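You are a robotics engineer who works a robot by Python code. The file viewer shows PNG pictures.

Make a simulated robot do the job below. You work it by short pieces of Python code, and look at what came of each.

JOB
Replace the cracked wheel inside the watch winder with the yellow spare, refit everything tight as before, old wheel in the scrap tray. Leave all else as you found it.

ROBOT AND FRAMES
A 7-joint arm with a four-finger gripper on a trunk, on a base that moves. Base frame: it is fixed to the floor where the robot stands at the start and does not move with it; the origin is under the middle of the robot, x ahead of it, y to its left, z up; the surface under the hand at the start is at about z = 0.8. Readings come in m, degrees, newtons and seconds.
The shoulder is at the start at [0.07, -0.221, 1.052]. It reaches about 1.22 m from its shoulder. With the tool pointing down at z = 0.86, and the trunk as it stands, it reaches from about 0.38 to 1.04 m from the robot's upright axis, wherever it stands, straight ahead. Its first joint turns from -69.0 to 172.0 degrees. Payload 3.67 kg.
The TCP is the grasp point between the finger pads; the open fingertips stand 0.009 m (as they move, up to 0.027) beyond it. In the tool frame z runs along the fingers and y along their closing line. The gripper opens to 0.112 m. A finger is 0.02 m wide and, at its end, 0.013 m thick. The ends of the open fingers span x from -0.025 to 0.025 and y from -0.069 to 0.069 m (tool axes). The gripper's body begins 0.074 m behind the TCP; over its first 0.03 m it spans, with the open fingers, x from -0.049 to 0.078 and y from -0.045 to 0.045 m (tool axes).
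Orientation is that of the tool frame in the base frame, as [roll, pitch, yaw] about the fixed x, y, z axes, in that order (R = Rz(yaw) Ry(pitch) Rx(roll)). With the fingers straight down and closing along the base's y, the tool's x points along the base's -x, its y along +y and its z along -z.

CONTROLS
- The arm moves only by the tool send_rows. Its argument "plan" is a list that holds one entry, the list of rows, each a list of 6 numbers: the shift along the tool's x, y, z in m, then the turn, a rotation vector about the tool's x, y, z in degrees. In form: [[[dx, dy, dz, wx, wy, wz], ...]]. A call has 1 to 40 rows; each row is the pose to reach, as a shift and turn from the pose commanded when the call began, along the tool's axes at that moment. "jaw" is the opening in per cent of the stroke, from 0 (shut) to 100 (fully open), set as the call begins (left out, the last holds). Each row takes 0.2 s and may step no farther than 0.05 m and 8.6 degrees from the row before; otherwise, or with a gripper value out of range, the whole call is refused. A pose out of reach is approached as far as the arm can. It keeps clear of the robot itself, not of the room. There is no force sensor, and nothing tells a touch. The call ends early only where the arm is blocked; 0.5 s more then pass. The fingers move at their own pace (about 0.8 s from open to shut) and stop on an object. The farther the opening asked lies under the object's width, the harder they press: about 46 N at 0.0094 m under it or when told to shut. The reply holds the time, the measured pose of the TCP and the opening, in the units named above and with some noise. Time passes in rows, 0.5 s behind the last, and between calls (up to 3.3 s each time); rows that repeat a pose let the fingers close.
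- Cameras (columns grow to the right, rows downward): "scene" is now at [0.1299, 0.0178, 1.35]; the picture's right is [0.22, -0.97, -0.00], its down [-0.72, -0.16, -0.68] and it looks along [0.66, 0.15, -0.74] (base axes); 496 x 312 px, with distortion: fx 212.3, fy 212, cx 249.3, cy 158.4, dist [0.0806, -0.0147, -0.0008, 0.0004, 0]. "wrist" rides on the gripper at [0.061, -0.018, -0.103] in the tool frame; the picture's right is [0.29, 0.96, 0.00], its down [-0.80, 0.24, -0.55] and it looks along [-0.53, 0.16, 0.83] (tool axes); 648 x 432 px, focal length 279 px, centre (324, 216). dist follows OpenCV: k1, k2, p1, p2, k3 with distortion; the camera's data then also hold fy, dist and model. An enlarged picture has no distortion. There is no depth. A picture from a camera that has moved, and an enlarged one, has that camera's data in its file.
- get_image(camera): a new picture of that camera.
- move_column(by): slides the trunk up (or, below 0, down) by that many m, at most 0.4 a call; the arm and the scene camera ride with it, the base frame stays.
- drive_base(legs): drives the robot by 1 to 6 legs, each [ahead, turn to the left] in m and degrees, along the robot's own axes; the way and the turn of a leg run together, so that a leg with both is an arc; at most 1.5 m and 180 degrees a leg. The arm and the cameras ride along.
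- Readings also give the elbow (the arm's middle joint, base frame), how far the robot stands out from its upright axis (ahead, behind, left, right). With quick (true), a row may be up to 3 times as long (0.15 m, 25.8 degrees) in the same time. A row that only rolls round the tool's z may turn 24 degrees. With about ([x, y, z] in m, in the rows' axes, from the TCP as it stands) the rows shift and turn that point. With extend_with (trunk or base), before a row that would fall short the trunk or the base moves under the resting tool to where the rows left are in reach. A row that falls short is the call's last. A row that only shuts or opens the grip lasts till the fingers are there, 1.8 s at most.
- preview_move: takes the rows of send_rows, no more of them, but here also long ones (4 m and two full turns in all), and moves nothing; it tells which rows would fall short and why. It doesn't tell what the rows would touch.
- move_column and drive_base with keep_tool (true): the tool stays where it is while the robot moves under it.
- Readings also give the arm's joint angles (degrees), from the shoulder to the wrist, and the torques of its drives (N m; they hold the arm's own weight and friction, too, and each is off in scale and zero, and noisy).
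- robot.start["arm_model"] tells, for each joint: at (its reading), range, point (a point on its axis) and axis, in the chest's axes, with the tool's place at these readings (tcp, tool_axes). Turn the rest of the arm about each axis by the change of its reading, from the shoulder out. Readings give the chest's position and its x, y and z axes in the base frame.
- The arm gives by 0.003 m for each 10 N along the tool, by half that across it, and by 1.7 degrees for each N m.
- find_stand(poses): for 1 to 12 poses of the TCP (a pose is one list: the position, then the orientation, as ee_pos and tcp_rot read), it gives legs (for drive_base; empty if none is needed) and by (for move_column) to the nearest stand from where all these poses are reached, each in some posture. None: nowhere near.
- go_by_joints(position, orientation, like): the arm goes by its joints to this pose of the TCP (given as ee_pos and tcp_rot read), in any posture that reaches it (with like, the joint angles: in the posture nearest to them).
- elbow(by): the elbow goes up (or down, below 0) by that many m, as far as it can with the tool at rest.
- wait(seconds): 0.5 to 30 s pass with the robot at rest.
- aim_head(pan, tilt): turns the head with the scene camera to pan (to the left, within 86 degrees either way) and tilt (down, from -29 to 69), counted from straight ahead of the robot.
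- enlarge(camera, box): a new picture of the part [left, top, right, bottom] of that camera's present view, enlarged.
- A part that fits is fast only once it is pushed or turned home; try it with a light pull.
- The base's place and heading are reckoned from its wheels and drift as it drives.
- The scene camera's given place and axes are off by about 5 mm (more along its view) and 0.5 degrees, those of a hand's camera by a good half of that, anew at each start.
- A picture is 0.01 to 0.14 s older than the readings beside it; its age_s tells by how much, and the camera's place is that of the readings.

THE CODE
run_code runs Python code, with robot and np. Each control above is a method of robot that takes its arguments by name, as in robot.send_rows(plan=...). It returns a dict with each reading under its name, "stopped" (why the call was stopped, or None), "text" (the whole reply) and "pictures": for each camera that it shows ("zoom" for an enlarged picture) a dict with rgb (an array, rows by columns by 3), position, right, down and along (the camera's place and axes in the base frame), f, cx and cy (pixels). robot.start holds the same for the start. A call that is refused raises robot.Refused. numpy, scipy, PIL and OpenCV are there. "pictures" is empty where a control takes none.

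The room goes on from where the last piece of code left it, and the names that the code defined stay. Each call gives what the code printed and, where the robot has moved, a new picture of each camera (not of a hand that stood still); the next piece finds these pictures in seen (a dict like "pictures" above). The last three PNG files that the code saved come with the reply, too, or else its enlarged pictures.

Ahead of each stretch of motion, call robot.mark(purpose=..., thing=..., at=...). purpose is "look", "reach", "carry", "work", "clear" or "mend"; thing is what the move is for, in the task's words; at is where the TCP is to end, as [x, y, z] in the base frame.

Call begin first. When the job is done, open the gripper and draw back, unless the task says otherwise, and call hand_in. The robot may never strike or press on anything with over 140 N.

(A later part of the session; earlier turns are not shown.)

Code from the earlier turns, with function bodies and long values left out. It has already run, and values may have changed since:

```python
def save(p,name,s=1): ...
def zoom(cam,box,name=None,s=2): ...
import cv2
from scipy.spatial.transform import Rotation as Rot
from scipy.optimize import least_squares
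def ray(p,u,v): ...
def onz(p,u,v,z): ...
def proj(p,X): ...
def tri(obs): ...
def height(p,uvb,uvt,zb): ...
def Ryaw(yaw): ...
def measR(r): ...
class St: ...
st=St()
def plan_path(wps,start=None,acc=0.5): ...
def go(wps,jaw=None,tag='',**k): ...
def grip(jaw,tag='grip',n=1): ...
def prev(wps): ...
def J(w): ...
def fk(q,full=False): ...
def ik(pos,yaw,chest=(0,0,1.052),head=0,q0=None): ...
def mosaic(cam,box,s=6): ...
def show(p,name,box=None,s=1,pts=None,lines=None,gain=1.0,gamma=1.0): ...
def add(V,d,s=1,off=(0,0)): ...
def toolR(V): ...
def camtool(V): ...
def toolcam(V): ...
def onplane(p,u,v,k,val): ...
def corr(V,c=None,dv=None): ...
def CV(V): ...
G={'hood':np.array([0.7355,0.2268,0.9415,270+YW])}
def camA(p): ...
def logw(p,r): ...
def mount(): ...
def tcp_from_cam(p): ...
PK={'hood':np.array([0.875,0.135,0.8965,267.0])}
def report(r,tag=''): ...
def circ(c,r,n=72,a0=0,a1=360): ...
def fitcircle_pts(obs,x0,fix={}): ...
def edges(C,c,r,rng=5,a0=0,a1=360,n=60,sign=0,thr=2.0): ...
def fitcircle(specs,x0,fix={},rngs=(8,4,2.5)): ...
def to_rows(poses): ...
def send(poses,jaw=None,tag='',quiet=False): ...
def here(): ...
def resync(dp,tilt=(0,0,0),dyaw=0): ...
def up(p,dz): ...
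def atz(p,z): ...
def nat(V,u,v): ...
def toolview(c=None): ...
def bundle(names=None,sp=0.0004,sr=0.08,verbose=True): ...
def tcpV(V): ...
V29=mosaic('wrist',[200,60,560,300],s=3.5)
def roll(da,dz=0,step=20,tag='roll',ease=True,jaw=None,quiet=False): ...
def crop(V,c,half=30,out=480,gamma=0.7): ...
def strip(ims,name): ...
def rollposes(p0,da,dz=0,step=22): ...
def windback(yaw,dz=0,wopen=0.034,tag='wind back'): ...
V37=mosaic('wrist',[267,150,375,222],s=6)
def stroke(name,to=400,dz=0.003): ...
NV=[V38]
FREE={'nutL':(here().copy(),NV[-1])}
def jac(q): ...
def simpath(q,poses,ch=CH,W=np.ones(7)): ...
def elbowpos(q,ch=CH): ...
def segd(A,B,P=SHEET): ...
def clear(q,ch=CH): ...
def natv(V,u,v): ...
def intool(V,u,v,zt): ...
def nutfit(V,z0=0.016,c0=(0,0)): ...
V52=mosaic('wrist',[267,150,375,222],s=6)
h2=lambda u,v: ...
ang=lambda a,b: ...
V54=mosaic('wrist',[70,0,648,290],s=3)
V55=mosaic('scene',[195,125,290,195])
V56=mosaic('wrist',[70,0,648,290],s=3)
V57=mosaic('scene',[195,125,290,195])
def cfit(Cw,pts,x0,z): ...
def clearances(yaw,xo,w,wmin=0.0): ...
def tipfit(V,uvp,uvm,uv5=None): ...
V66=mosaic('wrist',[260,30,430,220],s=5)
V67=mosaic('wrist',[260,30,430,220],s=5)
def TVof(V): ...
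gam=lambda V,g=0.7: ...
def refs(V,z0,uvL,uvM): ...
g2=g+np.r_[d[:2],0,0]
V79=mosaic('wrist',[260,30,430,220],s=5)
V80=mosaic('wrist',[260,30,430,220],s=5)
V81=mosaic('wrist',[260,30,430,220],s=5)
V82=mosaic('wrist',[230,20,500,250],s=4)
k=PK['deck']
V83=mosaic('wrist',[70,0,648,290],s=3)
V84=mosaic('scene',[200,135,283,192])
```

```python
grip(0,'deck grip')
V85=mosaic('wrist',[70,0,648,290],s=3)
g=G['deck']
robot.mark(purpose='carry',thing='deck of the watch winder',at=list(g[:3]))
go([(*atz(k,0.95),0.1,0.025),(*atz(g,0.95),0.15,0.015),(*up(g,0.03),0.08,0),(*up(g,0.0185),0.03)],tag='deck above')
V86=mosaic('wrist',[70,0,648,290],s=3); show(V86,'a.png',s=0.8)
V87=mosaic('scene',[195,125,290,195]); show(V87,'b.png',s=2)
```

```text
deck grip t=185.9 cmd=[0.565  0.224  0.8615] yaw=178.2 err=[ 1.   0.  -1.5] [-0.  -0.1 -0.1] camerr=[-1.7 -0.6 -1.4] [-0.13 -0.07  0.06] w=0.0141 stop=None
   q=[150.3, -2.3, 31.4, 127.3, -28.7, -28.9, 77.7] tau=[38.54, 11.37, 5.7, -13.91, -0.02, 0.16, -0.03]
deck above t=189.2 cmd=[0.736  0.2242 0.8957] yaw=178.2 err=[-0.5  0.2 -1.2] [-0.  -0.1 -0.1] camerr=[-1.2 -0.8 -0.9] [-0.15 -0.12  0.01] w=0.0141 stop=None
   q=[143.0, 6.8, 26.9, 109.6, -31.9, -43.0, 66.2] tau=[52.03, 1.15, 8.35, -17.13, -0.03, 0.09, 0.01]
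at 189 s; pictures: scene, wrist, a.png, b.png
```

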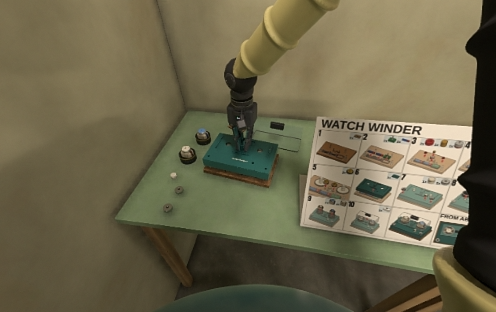

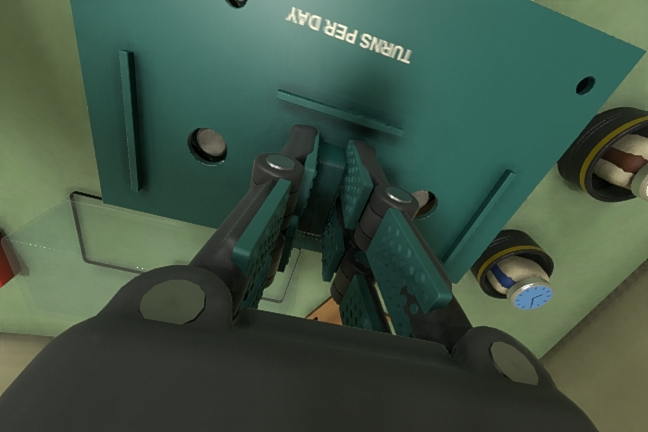

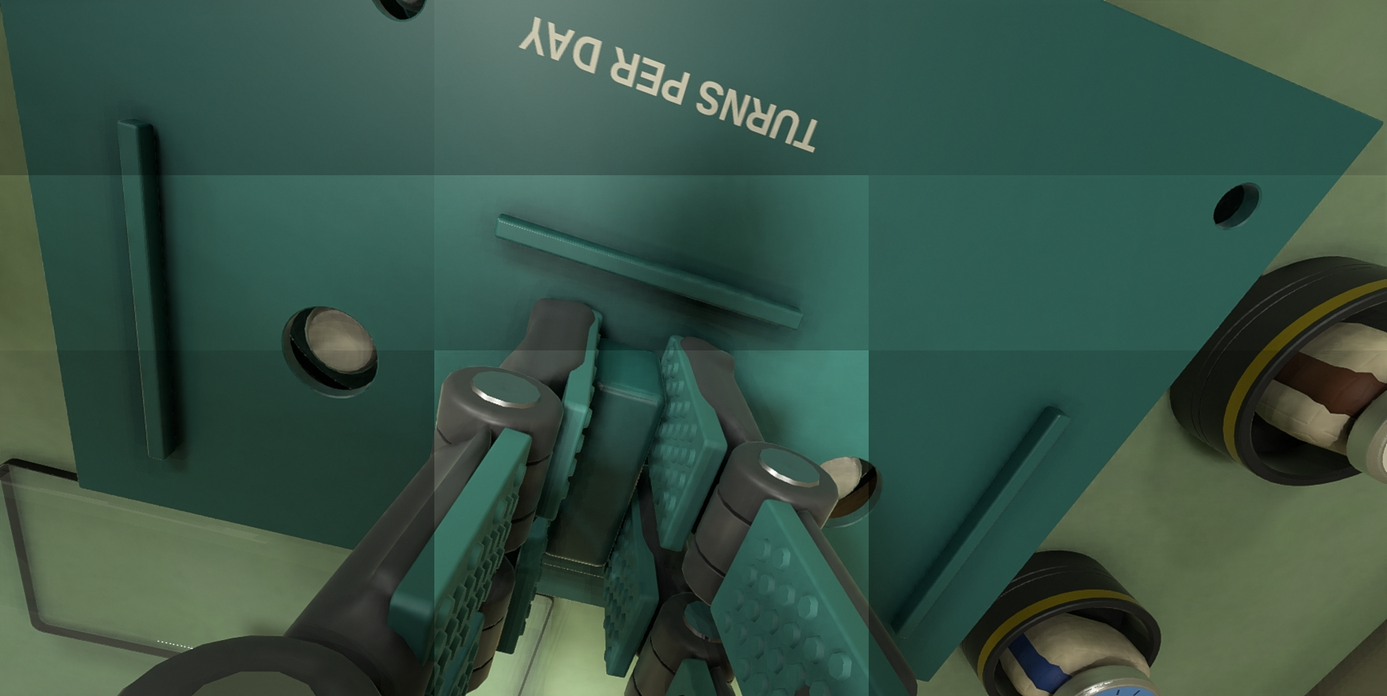

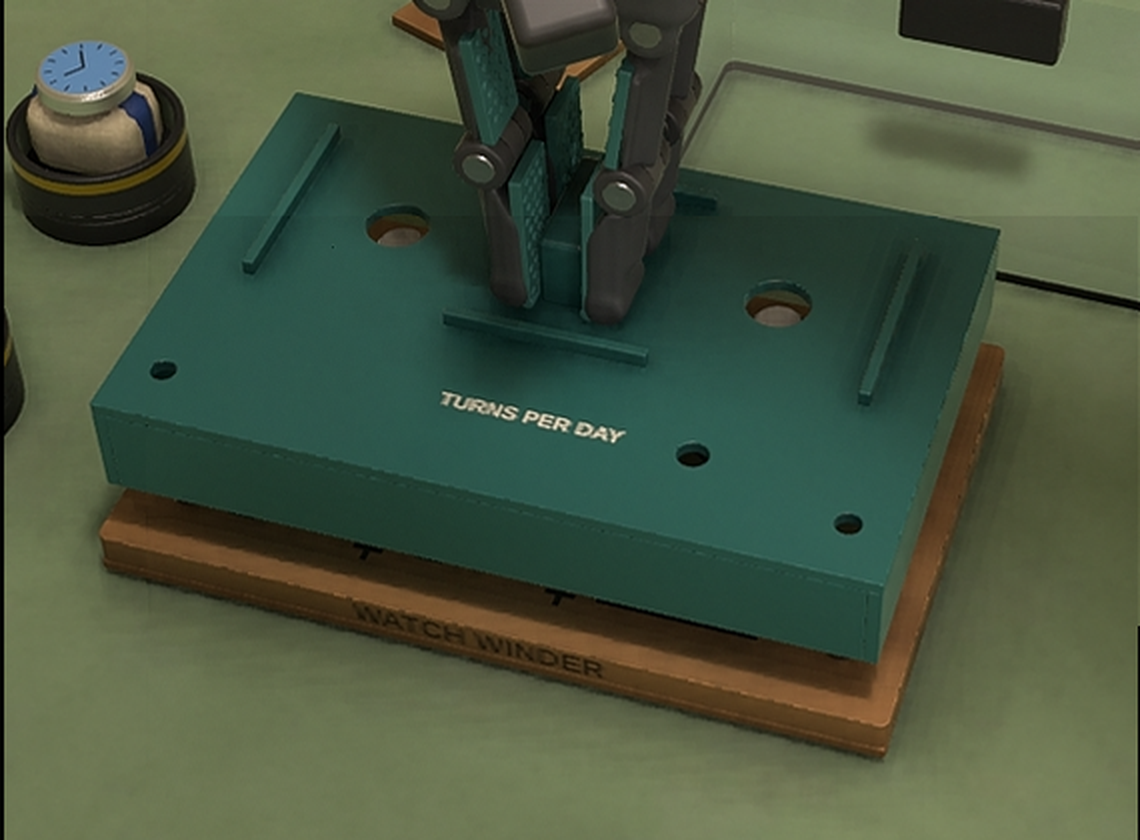

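```python
def deckpose(V,uvs,z):
    C=CV(V); out=[]
    for uv,r in uvs:
        c=onz(C,uv[0]/2,uv[1]/2,z); x,e,n=fitcircle([(C,{})],[*c,r],fix={2:z,3:r},rngs=(2.5,1.5)); out.append(x[:2])
    return np.array(out)
a=deckpose(V57,[((166,376),.0037),((850,529),.0037),((695,460),.0046),((401,232),.0093),((780,309),.0093)],0.8618)
b=deckpose(V87,[((162,370),.0037),((848,524),.0037),((693,454.5),.0046),((398,226),.0093),((778,303),.0093)],0.8640)
print((b-a)*1000)
def ctool(V,uv,z,r,**kw):
    T=TVof(V); c=intool(V,uv[0]/0.8,uv[1]/0.8,z); x,e,n=fitcircle([(T,kw)],[*c,r],fix={2:z},rngs=(4,2)); return (x*1000).round(2),e,n
print('V54 hub',ctool(V54,(309,371),0.0175,0.007,a0=120,a1=330),'hole',ctool(V56,(329,351),0.0302,0.0093))
print('V56 hub',ctool(V56,(340,340),0.033,0.007,a0=130,a1=300))
print('V86 hub',ctool(V86,(340,338),0.0358,0.007,a0=130,a1=300),'hole',ctool(V86,(330,351),0.0308,0.0093))
strip([crop(V,(208,146),26,gamma=0.6) for V in (V54,V56,V86)],'a.png')
strip([crop(V,(424,205),26,gamma=0.6) for V in (V54,V56,V86)],'b.png')
```

```text
[[-0.0649  0.91  ]
 [ 0.0803  1.0083]
 [ 0.0745  0.9365]
 [-0.0636  1.0242]
 [ 0.0334  0.8752]]
V54 hub (array([ -0.38, -57.59,  17.5 ,   7.3 ]), 0.73, [52]) hole (array([ -1.55, -58.31,  30.2 ,   9.62]), 0.72, [53])
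V56 hub (array([  0.39, -57.08,  33.  ,   7.23]), 0.39, [60])
V86 hub (array([ -0.15, -57.96,  35.8 ,   7.27]), 0.37, [58]) hole (array([ -1.74, -58.28,  30.8 ,   9.62]), 0.68, [54])
at 189 s; pictures: a.png, b.png
```

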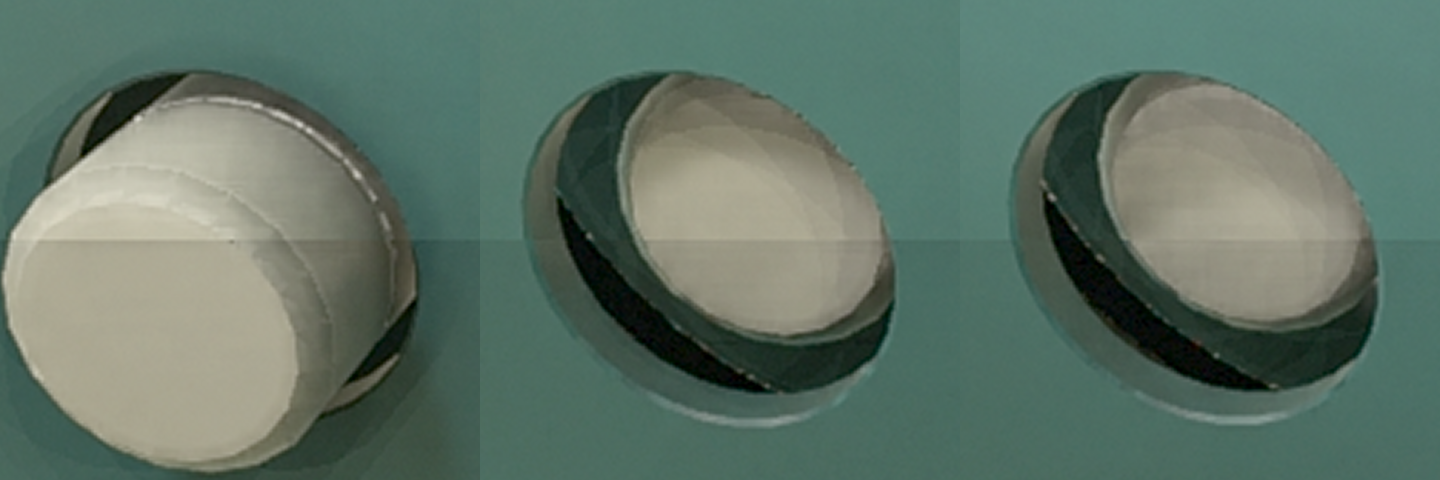

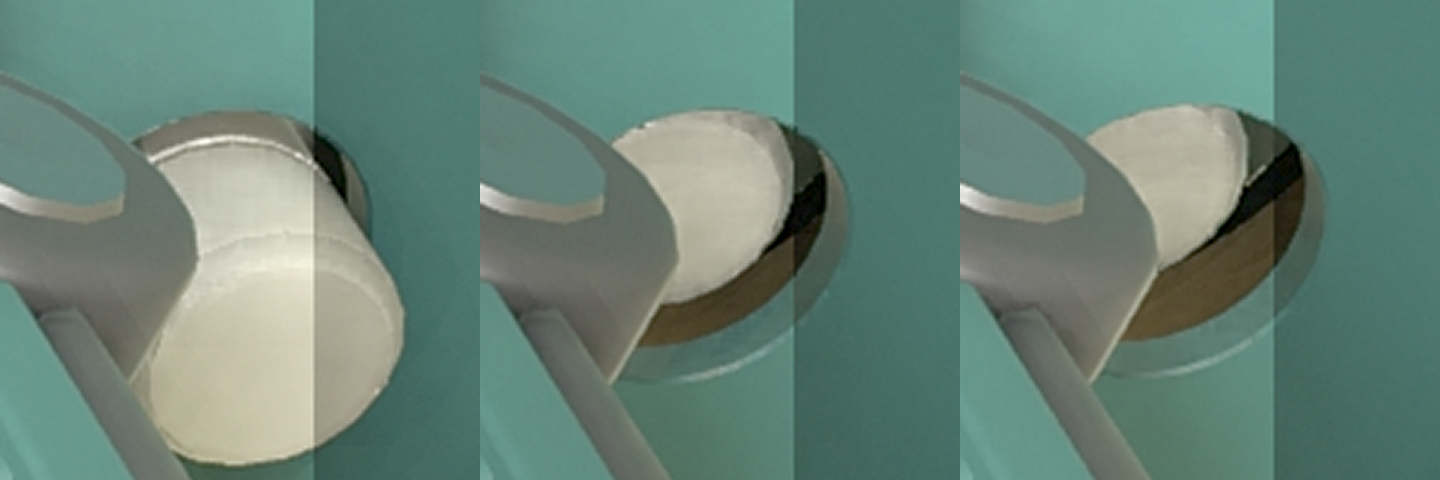

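```python
g3=g+[-0.0001,-0.0007,0,0]
robot.mark(purpose='work',thing='deck of the watch winder',at=list(g3[:3]))
go([(*up(g3,0.017),0.006,0),(*up(g3,0.009),0.012)],tag='deck on studs')
ez=(st.last['ee_pos'][2]+st.pc[2])/2-st.p[2]; print(ez)
if ez<0.0008:
    go([(*up(g3,-0.001),0.015)],tag='deck seat')
V88=mosaic('wrist',[70,0,648,290],s=3); show(V88,'a.png',s=0.8)
V89=mosaic('scene',[195,125,290,195]); strip([gam(V55,1).resize((855,630)),gam(V89,1).resize((855,630))],'b.png')
```

```text
deck on studs t=190.5 cmd=[0.7359 0.2235 0.8862] yaw=178.2 err=[ 1.6 -0.1 -1.4] [-0.1 -0.1 -0.2] camerr=[ 0.2 -1.7 -0.9] [-0.19 -0.04 -0.05] w=0.0141 stop=None
   q=[142.3, 6.5, 26.4, 109.7, -32.0, -42.2, 66.3] tau=[51.1, 2.49, 8.25, -16.99, -0.18, 0.11, -0.04]
-0.0011745246334771142
deck seat t=191.6 cmd=[0.7359 0.2235 0.8762] yaw=178.2 err=[ 0.3  0.1 -0.2] [-0.   0.  -0.2] camerr=[-1.7 -2.1  0.8] [-0.04 -0.07 -0.14] w=0.0141 stop=None
   q=[141.7, 6.2, 26.1, 109.8, -32.1, -41.2, 66.3] tau=[50.87, 1.76, 7.36, -17.13, -0.13, 0.03, 0.01]
at 192 s; pictures: scene, wrist, a.png, b.png
```

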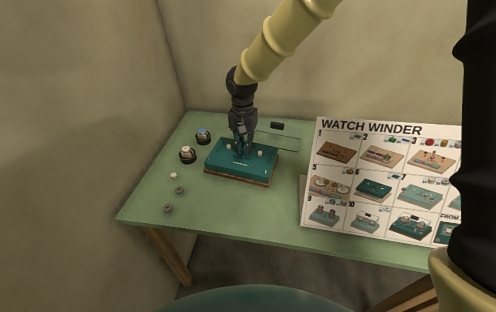

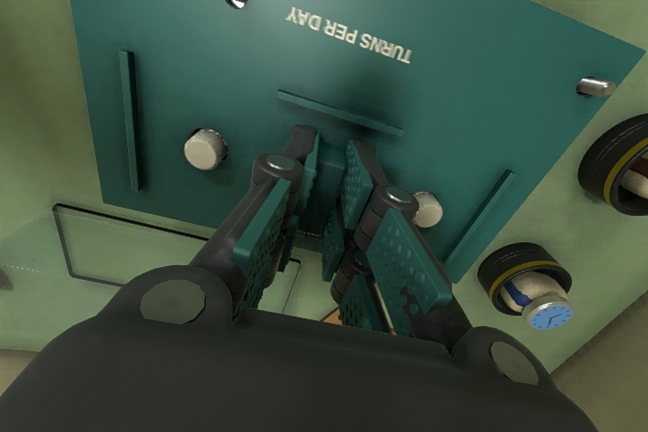

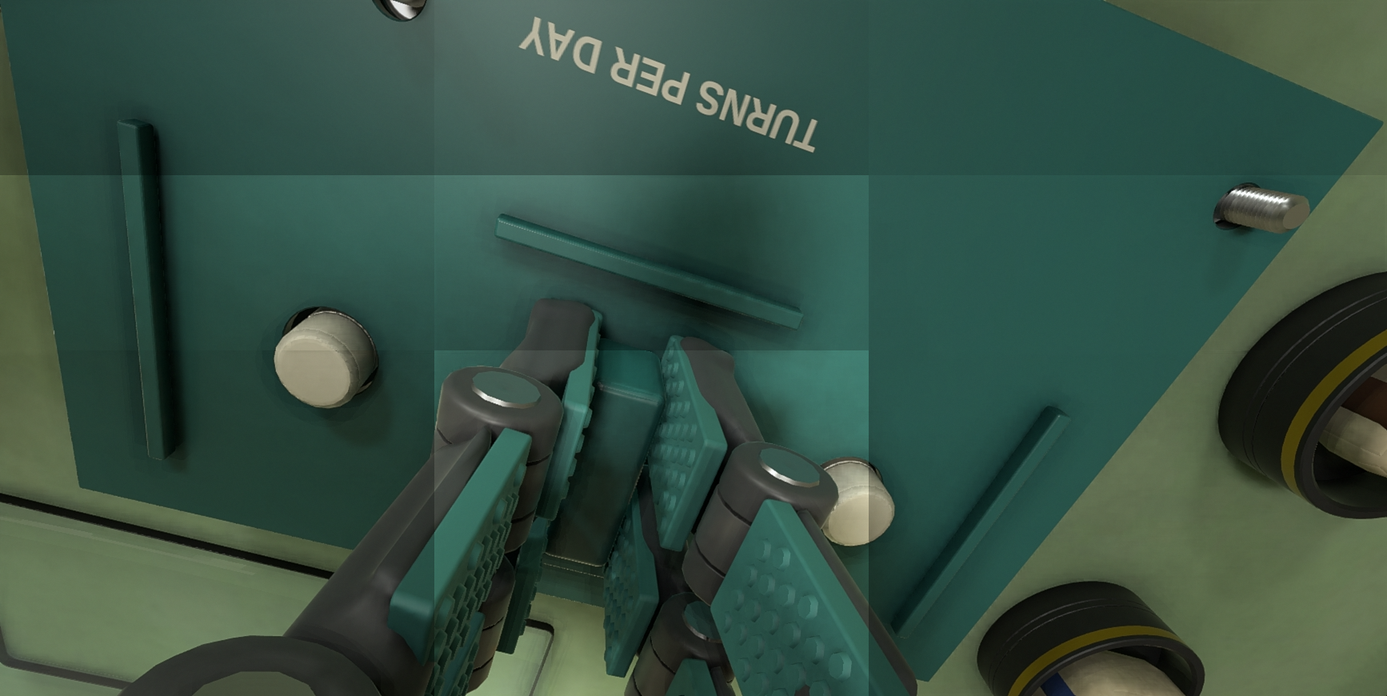

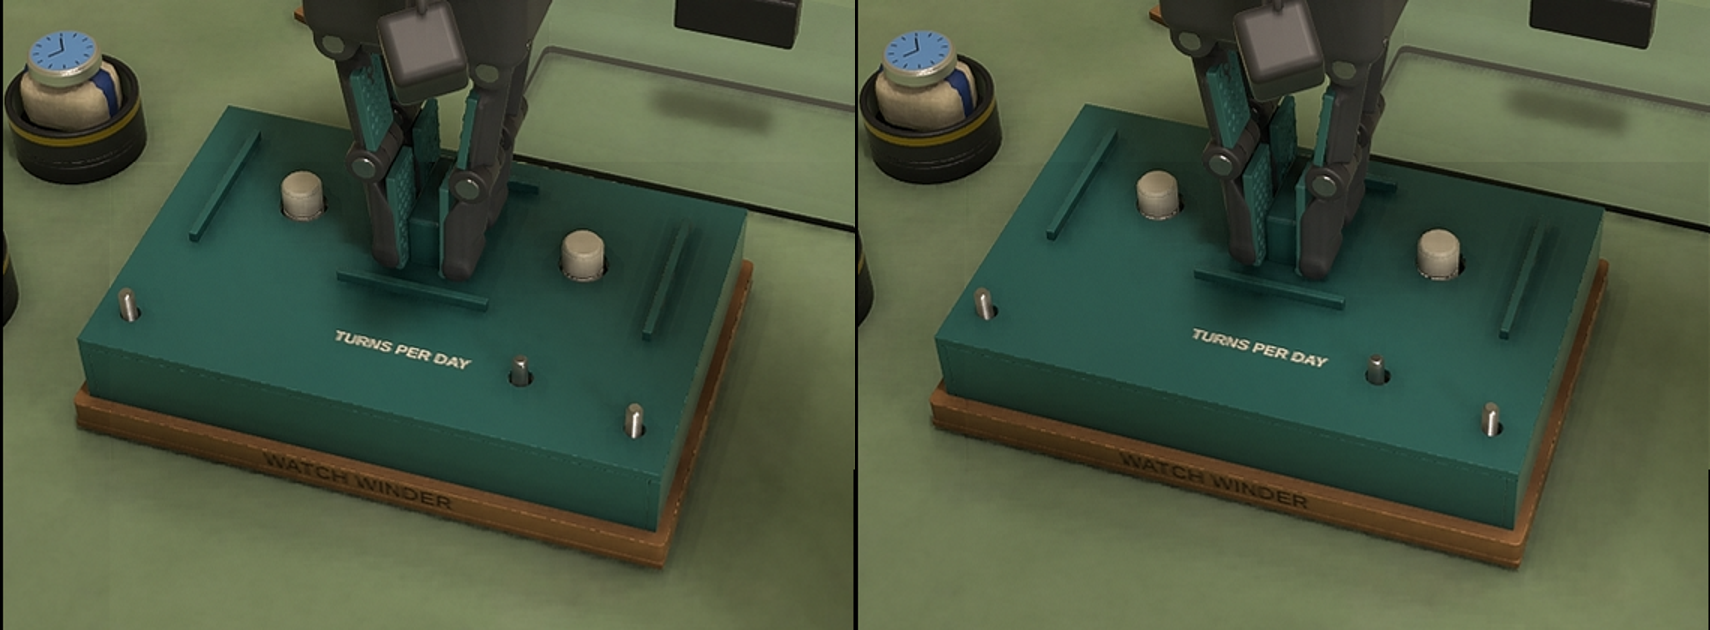

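```python
a=intool(V54,1293/.8,220/.8,0.0185)-intool(V54,1239/.8,207/.8,0.0302); b=intool(V88,1297/.8,213/.8,0.019)-intool(V88,1237/.8,205/.8,0.0308)
print((b-a)*1000, ctool(V88,(313,370),0.0181,0.007,a0=120,a1=330), ctool(V54,(309,371),0.0175,0.007,a0=120,a1=330))
g4=g3+[-0.0008,0.0005,0,0]
go([(*up(g4,-0.001),0.006,0),(*up(g4,-0.004),0.01)],tag='deck press')
V90=mosaic('wrist',[70,0,648,290],s=3)
strip([crop(V,(208,146),28,gamma=0.6) for V in (V54,V88,V90)],'a.png')
strip([crop(V,(596,88),28,gamma=0.6) for V in (V54,V88,V90)],'b.png')
```

```text
[ 0.884   0.3037 -0.1   ] (array([ -0.02, -57.11,  18.1 ,   7.24]), 0.61, [52]) (array([ -0.35, -57.64,  17.5 ,   7.29]), 0.74, [52])
deck press t=192.6 cmd=[0.7351 0.224  0.8732] yaw=178.2 err=[-0.2  0.7  3.6] [ 0.1 -0.1 -0.2] camerr=[-0.5 -2.   3.1] [-0.11 -0.03 -0.07] w=0.0141 stop=None
   q=[141.7, 6.1, 26.1, 109.8, -32.1, -41.1, 66.3] tau=[44.6, -4.15, 5.84, -13.17, -0.3, 1.18, 0.26]
at 193 s; pictures: scene, wrist, a.png, b.png
```

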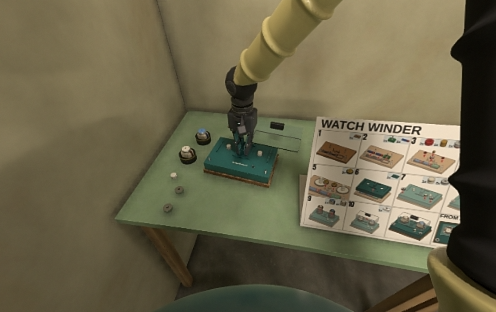

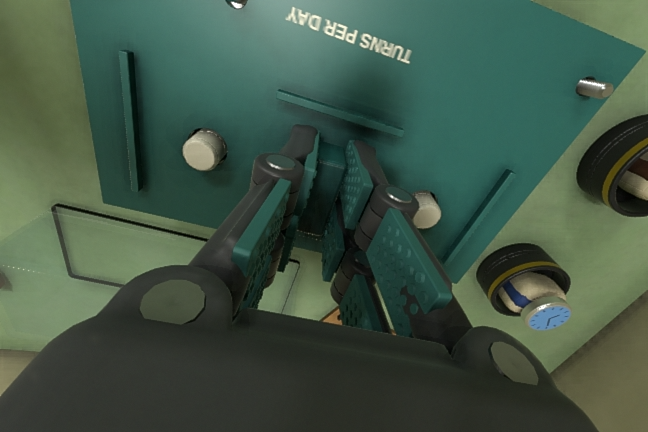

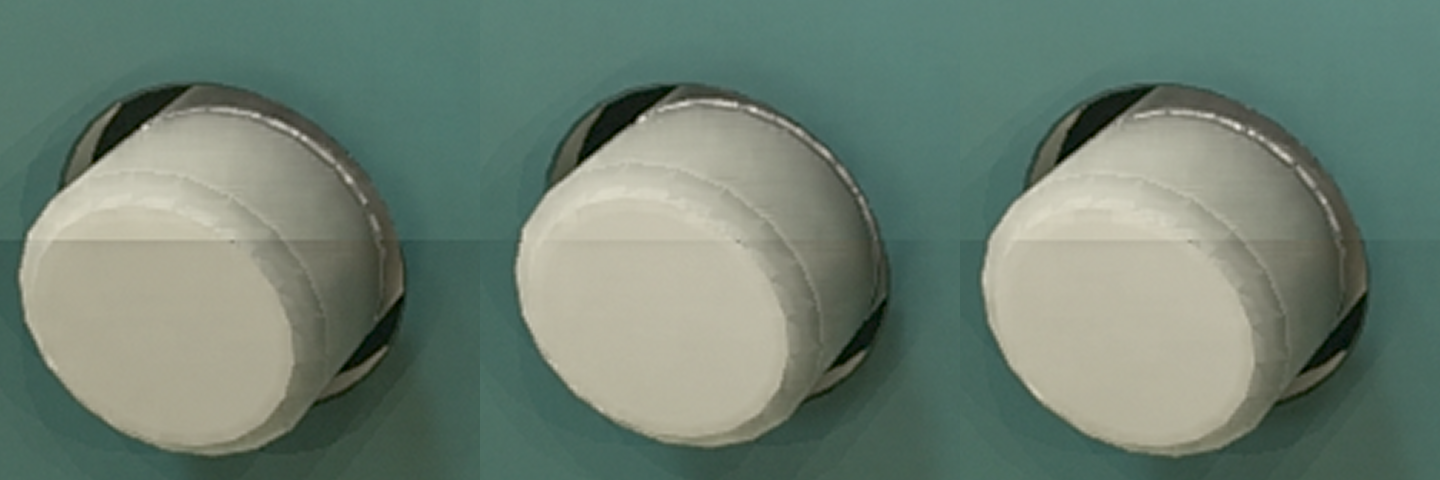

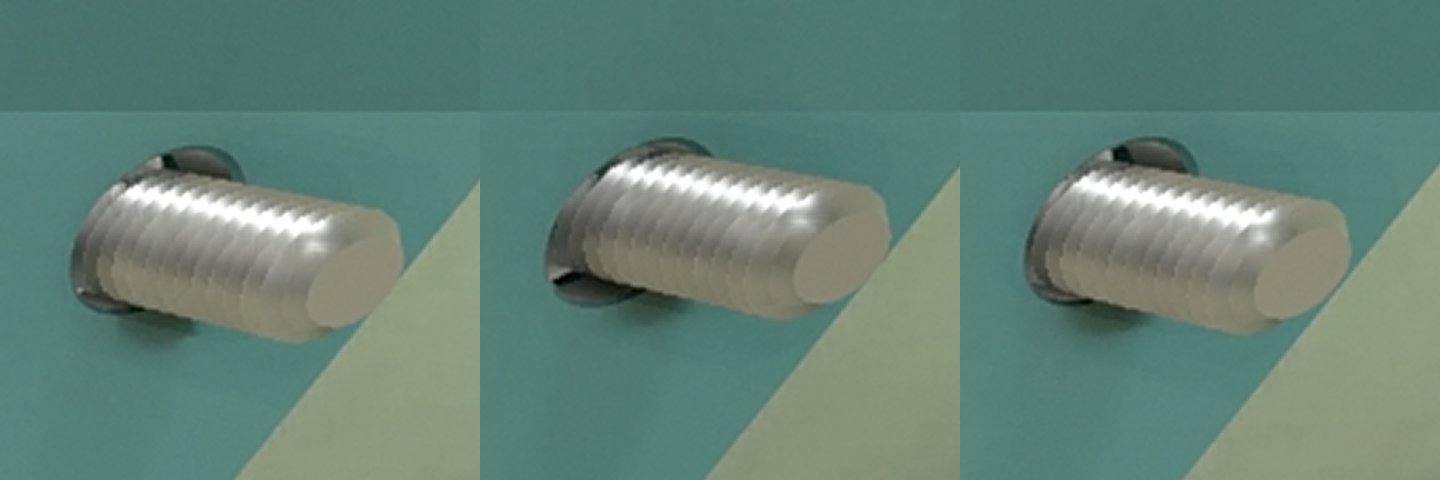

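```python
robot.mark(purpose='clear',thing='deck of the watch winder',at=list(atz(g4,0.91)[:3]))
go([(*up(g4,-0.0005),0.02)],tag='ease',quiet=True)
grip(J(0.036),'deck release')
k=np.array([0.5455,0.3818,0.8292,290.0]); PK['nutL']=k
robot.mark(purpose='reach',thing='left nut',at=list(k[:3]))
go([(*atz(g4,0.90),0.1,0.0),(g4[0]-0.012,g4[1]+0.01,0.92,192,0.15,0.015),(k[0],k[1],0.885,280,0.18,0.02),(*up(k,0.02),0.1,0),(*k,0.05)],tag='at nutL')
V91=mosaic('wrist',[267,150,375,222],s=6)
V92=mosaic('scene',[195,125,290,195]); show(V92,'b.png',s=2)
strip([crop(V,(321,185),32) for V in (V29,V52,V91)],'a.png')
```

```text
deck release t=193.8 cmd=[0.7351 0.224  0.8767] yaw=178.2 err=[-0.7 -1.  -0.4] [ 0.1 -0.1 -0.1] camerr=[-0.1 -2.   0.2] [-0.01 -0.15 -0.04] w=0.0356 stop=None
   q=[141.9, 6.1, 26.0, 110.0, -32.0, -40.9, 66.3] tau=[49.84, 0.63, 7.86, -16.99, 0.06, 0.15, 0.02]
at nutL t=198.1 cmd=[0.5455 0.3818 0.8292] yaw=290.0 err=[-1.   0.8  0.7] [-0.1 -0.  -0.2] camerr=[-1.3 -0.8  0.9] [ 0.04 -0.03 -0.18] w=0.0356 stop=None
   q=[127.1, 1.0, 53.5, 110.9, -58.6, -49.5, -2.9] tau=[50.96, 9.86, 13.36, -11.96, -0.08, 0.3, 0.01]
at 198 s; pictures: scene, wrist, b.png, a.png
```

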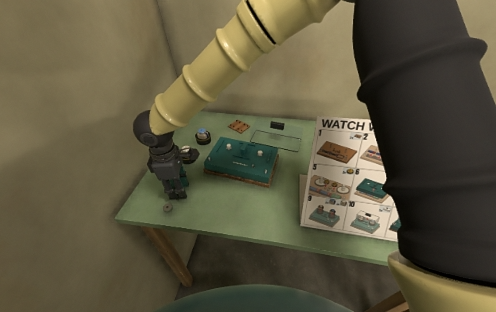

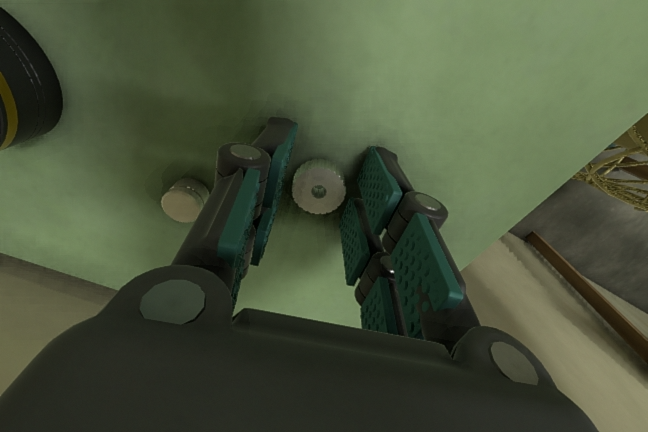

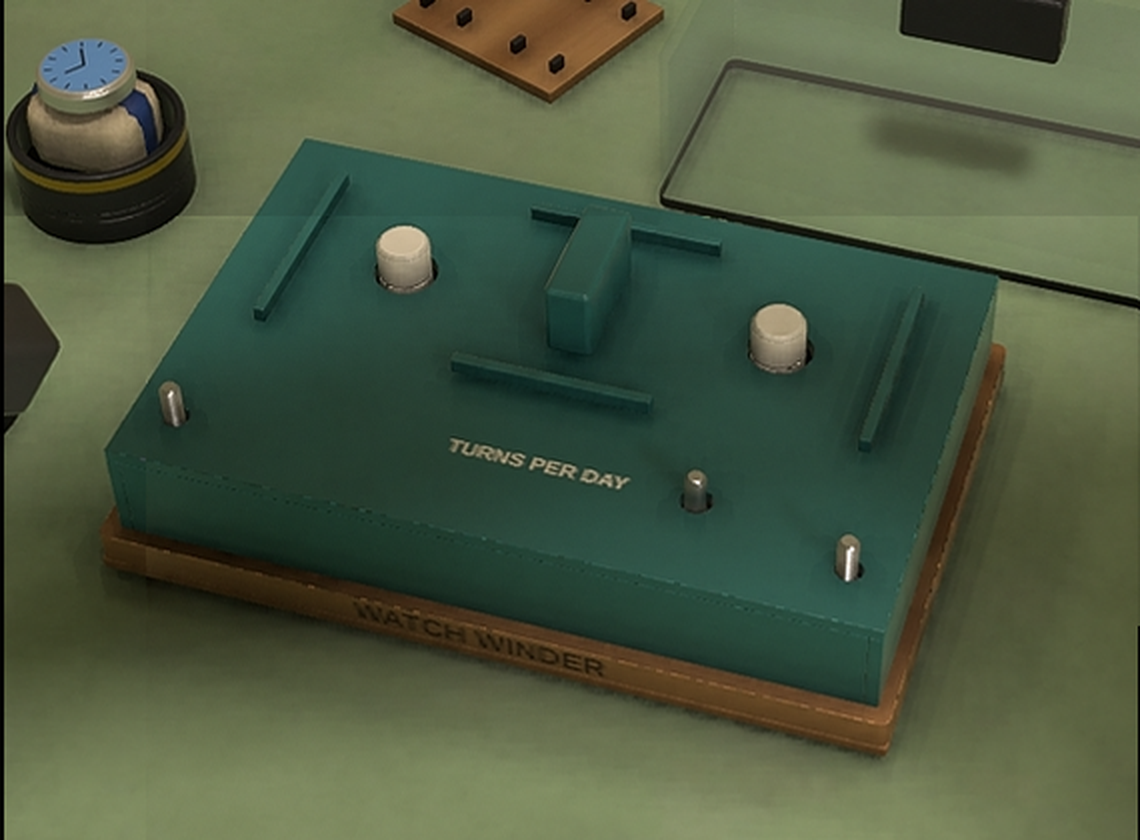

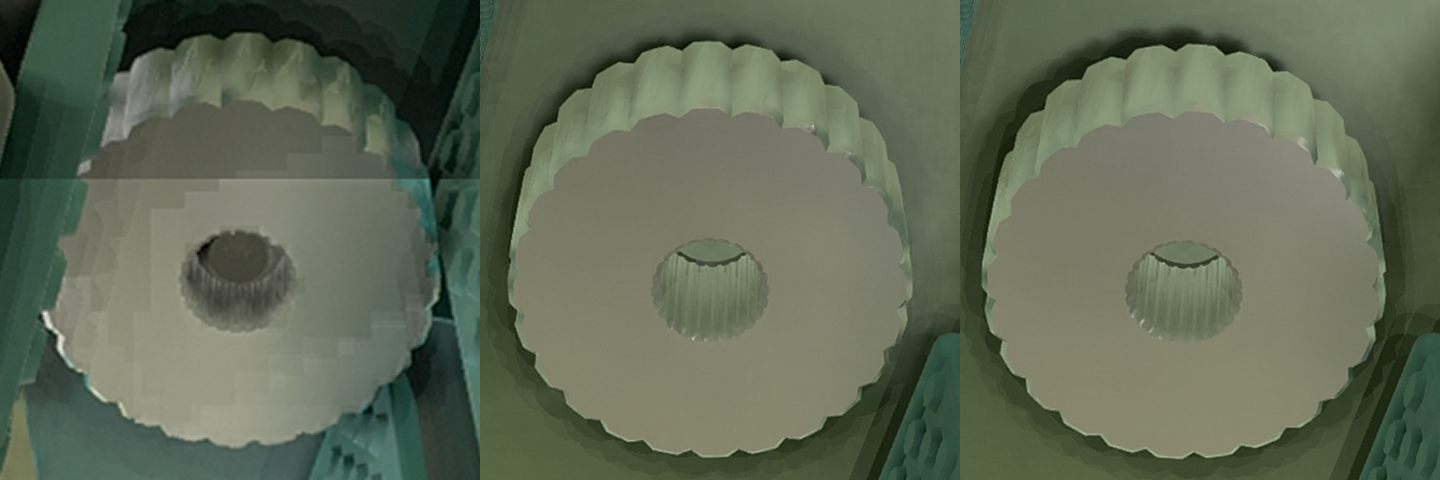

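```python
grip(0,'nutL grip')
g=np.array([0.6630,0.3249,0.8772,400.0])
robot.mark(purpose='carry',thing='left nut',at=list(up(g,0.004)[:3]))
go([(*up(k,0.012),0.06,0),(k[0]+0.008,k[1]-0.004,0.905,315,0.15,0.02),(g[0],g[1],0.91,392,0.15,0.01),(*atz(g,0.8925),0.05)],tag='over studL')
V93=mosaic('wrist',[200,60,620,340],s=3); show(V93,'a.png'); show(FREE['nutL_view'],'b.png')
V94=mosaic('scene',[195,130,250,175]); show(V94,'c.png',s=3)
```

```text
nutL grip t=198.6 cmd=[0.5455 0.3818 0.8292] yaw=290.0 err=[-0.8  0.7  0.5] [-0.1 -0.  -0.2] camerr=[-1.2 -0.9  0.6] [ 0.05 -0.03 -0.18] w=0.0219 stop=None
   q=[127.1, 1.0, 53.5, 111.0, -58.6, -49.4, -2.9] tau=[49.7, 9.88, 13.44, -12.56, -0.08, 0.3, 0.02]
over studL t=202.5 cmd=[0.663  0.3249 0.8925] yaw=400.0 err=[ 0.7  1.2 -1.5] [ 0.   0.1 -0.2] camerr=[ 0.1 -1.9 -0.2] [-0.13  0.09 -0.1 ] w=0.0219 stop=None
   q=[115.2, 20.2, 67.9, 107.1, -70.1, -71.8, -119.3] tau=[56.06, -0.73, 17.78, -9.91, -0.02, 0.29, 0.03]
at 202 s; pictures: scene, wrist, a.png, b.png, c.png
```

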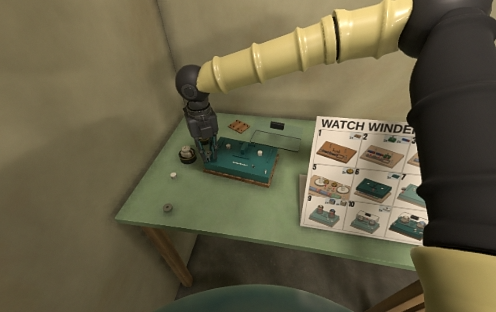

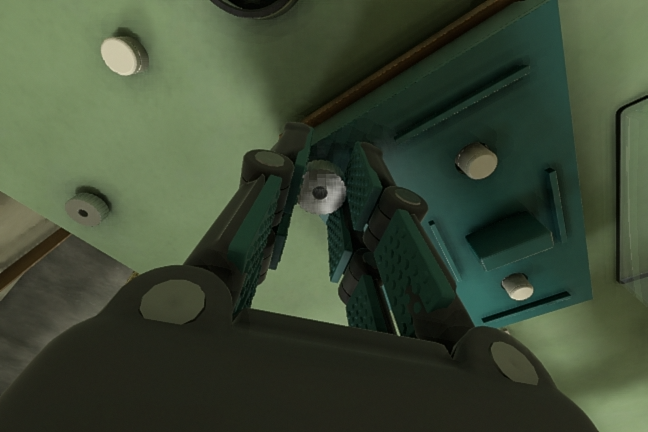

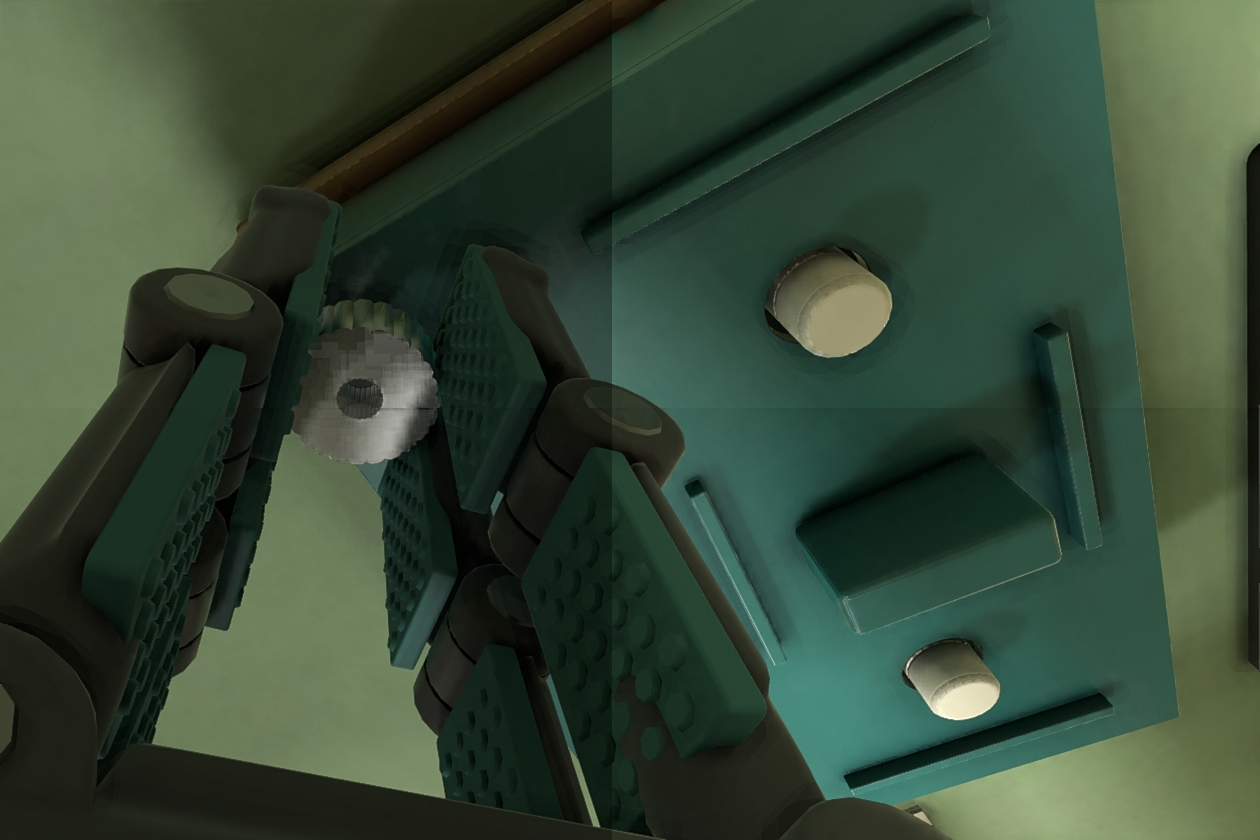

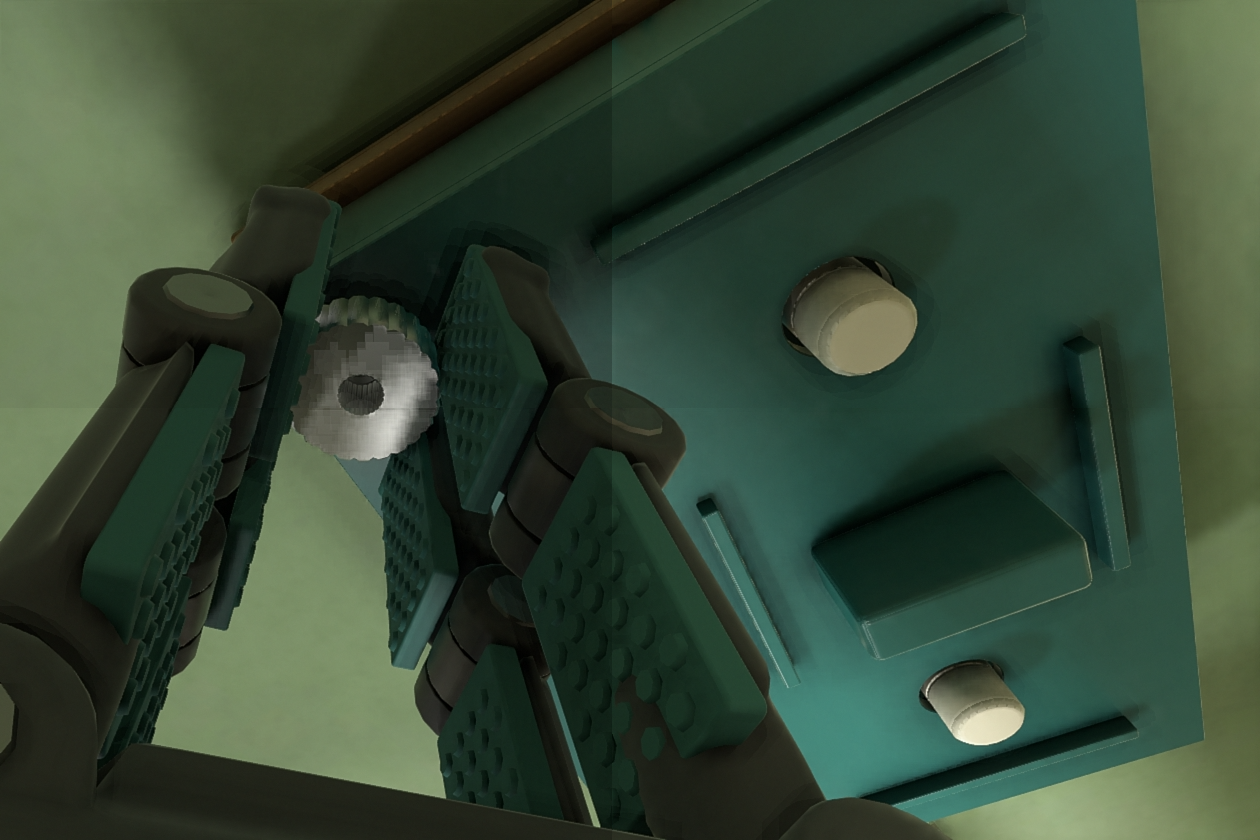

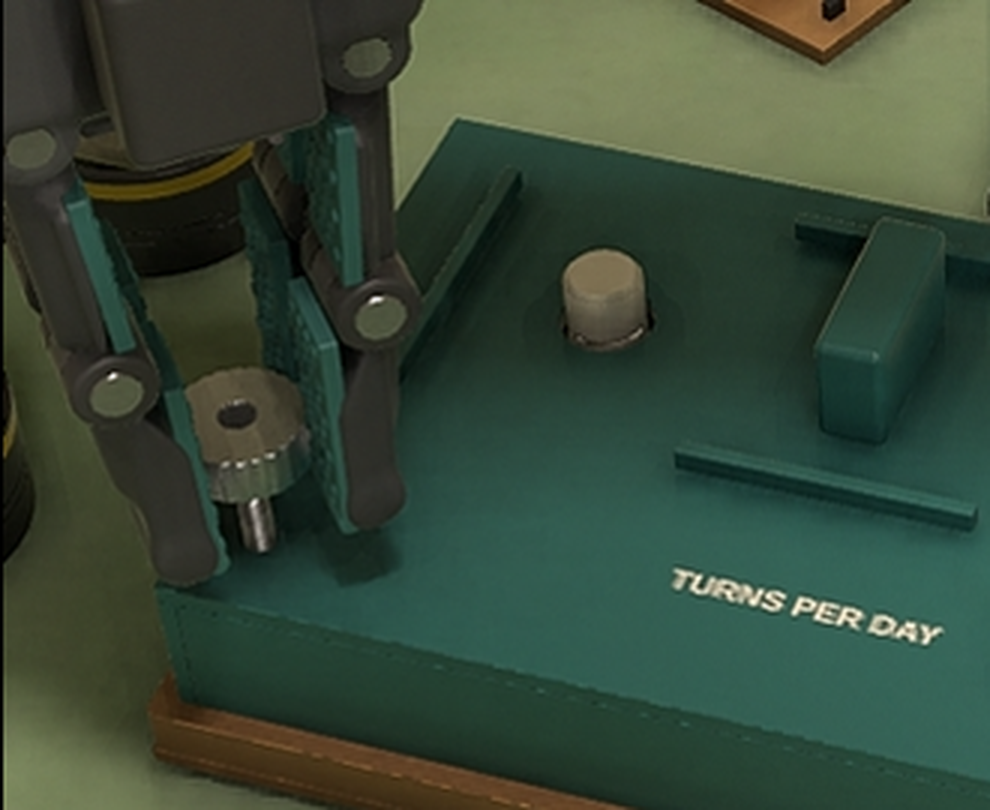

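```python
def refine(Va,Vb,ua,ub,half=16,search=7):
    """match the patch at ua in Va near ub in Vb (same zoom), subpixel"""
    ga=cv2.cvtColor(Va['rgb'],cv2.COLOR_RGB2GRAY).astype(np.float32); gb=cv2.cvtColor(Vb['rgb'],cv2.COLOR_RGB2GRAY).astype(np.float32)
    T=cv2.getRectSubPix(ga,(2*half+1,2*half+1),(float(ua[0]-.5),float(ua[1]-.5))); S=cv2.getRectSubPix(gb,(2*(half+search)+1,)*2,(float(ub[0]-.5),float(ub[1]-.5)))
    R=cv2.matchTemplate(S,T,cv2.TM_CCOEFF_NORMED); j,i=np.unravel_index(R.argmax(),R.shape); d=[0,0]
    if 0<i<R.shape[1]-1: d[0]=0.5*(R[j,i-1]-R[j,i+1])/(R[j,i-1]-2*R[j,i]+R[j,i+1])
    if 0<j<R.shape[0]-1: d[1]=0.5*(R[j-1,i]-R[j+1,i])/(R[j-1,i]-2*R[j,i]+R[j+1,i])
    return np.array([ub[0]+i-search+d[0],ub[1]+j-search+d[1]]),float(R.max())
def shift(Va,Vb,za,pairs,P0,dz0,auto=True,sdz=0.001):
    """pairs: (uv in Va, uv in Vb, height above deck[,half]); za deck's tool z in Va; returns where P0 (tool frame of Va) is in the tool frame of Vb"""
    X=[];U=[]
    for pr in pairs:
        ua,ub,h=pr[:3]
        if auto: ub2,sc=refine(Va,Vb,ua,ub,half=pr[3] if len(pr)>3 else 16); print('  match',ub,ub2.round(1),round(sc,2)); ub=ub2 if sc>0.7 else ub
        X.append(intool(Va,*ua,za-h)); U.append(ub)
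    X=np.array(X);U=np.array(U,float);T=TVof(Vb)
    tf=lambda x,P:Rot.from_rotvec(x[3:6]).apply(P-np.array(P0))+P0+x[:3]
    s=least_squares(lambda x:np.r_[(proj(T,tf(x,X))-U).ravel()/0.7,(x[2]-dz0)/sdz,x[3:5]/np.radians(0.12),x[5]/np.radians(1)],[0,0,dz0,0,0,0],x_scale=1e-3)
    print('  shift mm',(s.x[:3]*1000).round(2),'rot',np.degrees(s.x[3:]).round(2),'res',(s.fun[:-4]*0.7).round(1)); return np.array(P0)+s.x[:3]
Vr=FREE['nutL_view']
nut_ref=intool(Vr,361,395,0.0155); nut_now=intool(V93,359.5,398.5,0.0148); print(nut_ref*1000,nut_now*1000)
P0=np.array([nut_ref[0],nut_ref[1],0.0255])
P=shift(Vr,V93,0.8837-0.8463,[((874,335),(850,317),0.0127,45),((992,721),(968,696),0.0127,34),((1204,739),(1179,716),0),((1025,30),(989,30),0.004),((880,659),(857,633),0.022),((1128,568),(1102,546),0.004),((706,512),(695,494),0.004)],P0,0.008)
print((P-nut_now)*1000)
P=shift(Vr,V93,0.8837-0.8463,[((874,335),(850,317),0.0127,45),((992,721),(968,696),0.0127,34)],P0,P[2]-P0[2],sdz=0.0002)
print((P-nut_now)*1000)
```

```text
[-1.2565  0.1411 15.5   ] [-1.5678 -0.0064 14.8   ]
  match (850, 317) [849.2 317.9] 0.96
  match (968, 696) [968.2 695.9] 0.99
  match (1179, 716) [1178.6  716.3] 0.98
  match (989, 30) [988.9  30.8] 0.94
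  match (857, 633) [860.2 633.3] 0.91
  match (1102, 546) [1100.2  547. ] 0.9
  match (695, 494) [693.9 493.4] 0.98
  shift mm [-0.8   0.39  8.28] rot [-0.08 -0.03 -0.01] res [ 0.6  1.9  2.1  0.2 -0.6  0.  -0.1 -0.7 -0.4 -0.3 -0.9  0.1 -0.8 -1.2]
[-0.4876  0.5388 18.9843]
  match (850, 317) [849.2 317.9] 0.96
  match (968, 696) [968.2 695.9] 0.99
  shift mm [-0.24 -0.02  8.24] rot [-0.06 -0.03  0.2 ] res [ 0.   0.1 -0.1 -0.2]
[ 0.0687  0.1305 18.9435]
at 202 s; pictures: none, as the robot has not moved
```

```python
d=Ryaw(400).apply([-0.0002,0.0003,0]); g=g+np.r_[d[:2],0,0]; GL=g.copy(); print(g)
robot.mark(purpose='work',thing='left nut',at=list(g[:3]))
go([(*atz(g,0.8795),0.015)],tag='nut on stud')
V95=mosaic('wrist',[267,150,375,222],s=6)
strip([crop(V,(321,188),14) for V in (NV[-2],NV[-1],V95)],'a.png')
```

```text
[  0.663    0.3245   0.8772 400.    ]
nut on stud t=203.7 cmd=[0.663  0.3245 0.8795] yaw=400.0 err=[-0.1  0.6  1.2] [ 0.   0.3 -0.2] camerr=[0.1 0.  1. ] [-0.04  0.19 -0.22] w=0.0219 stop=None
   q=[114.6, 20.0, 67.2, 107.1, -70.7, -71.0, -119.1] tau=[53.97, -1.55, 16.15, -10.3, -0.14, -0.05, -0.08]
at 204 s; pictures: scene, wrist, a.png
```

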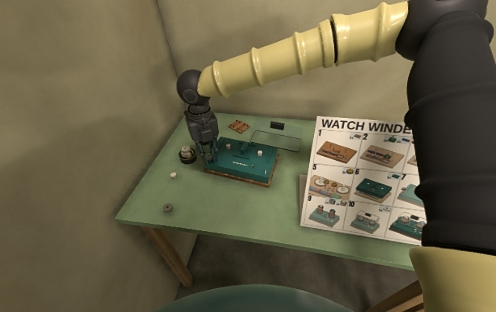

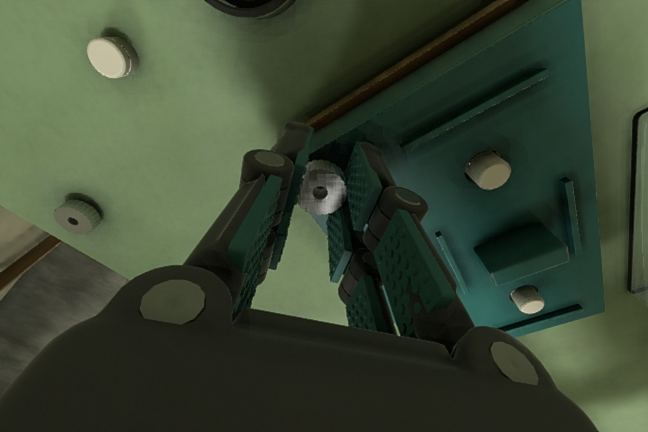

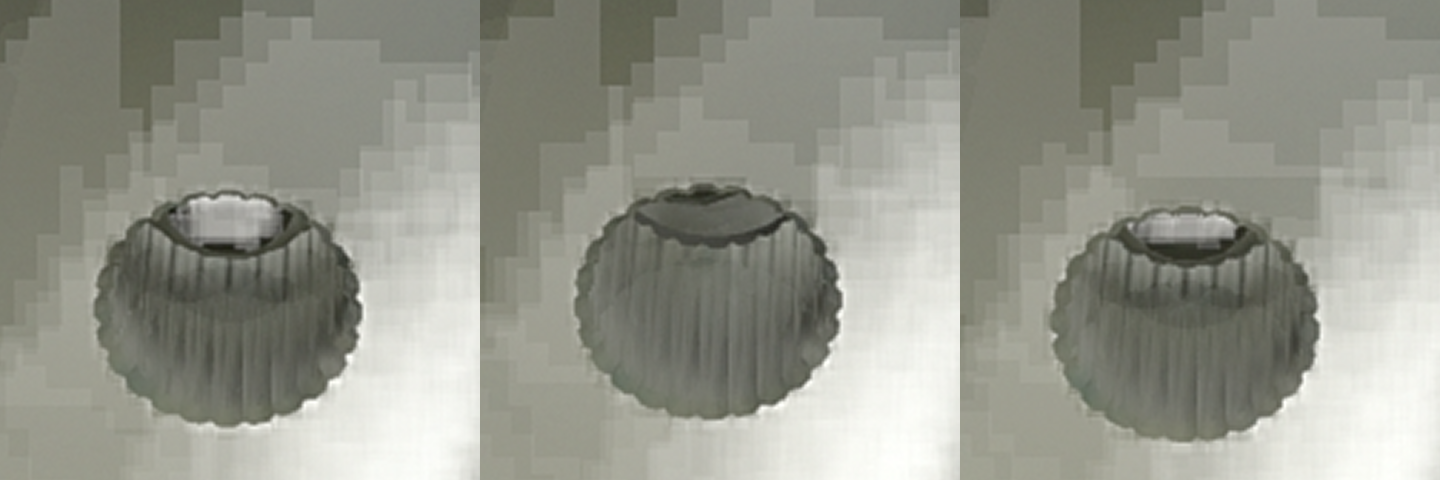

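```python
Q=simpath(st.last['joint angles'],[np.array([*g[:3],y]) for y in range(400,451,10)]); print(Q[-1].round(0),clear(Q[-1]).round(3))
Q=simpath(st.last['joint angles'],[np.array([*g[:3],y]) for y in range(400,59,-10)]); print(Q[-2].round(0),Q[-1].round(0))
send(rollposes(here(),70-400,-0.0011,step=20),tag='screw 1'); TIN={'nutL':330}
V96=mosaic('wrist',[267,150,375,222],s=6)
strip([crop(V,(321,188),14) for V in (V95,V96,V37)],'a.png')
```

```text
[ 111.   21.   72.  107.  -74.  -75. -168.] [0.076 0.07  0.073 0.249 0.357 1.216]
[149. -18.  21. 107.   7. -38. 153.] [150. -20.  19. 107.  11. -38. 160.]
screw 1 t=207.7 cmd=[0.663  0.3245 0.8784] yaw=70.0 err=[-0.   1.5  0.6] [ 0.4 -0.1 -0.4] camerr=[ 0.5 -0.3 -0.2] [ 0.36 -0.17 -0.3 ] w=0.0219 stop=None
   q=[147.7, -13.8, 23.7, 107.6, -2.6, -37.4, 161.1] tau=[44.87, 20.33, 0.47, -16.52, -0.28, -0.01, -0.08]
at 208 s; pictures: scene, wrist, a.png
```

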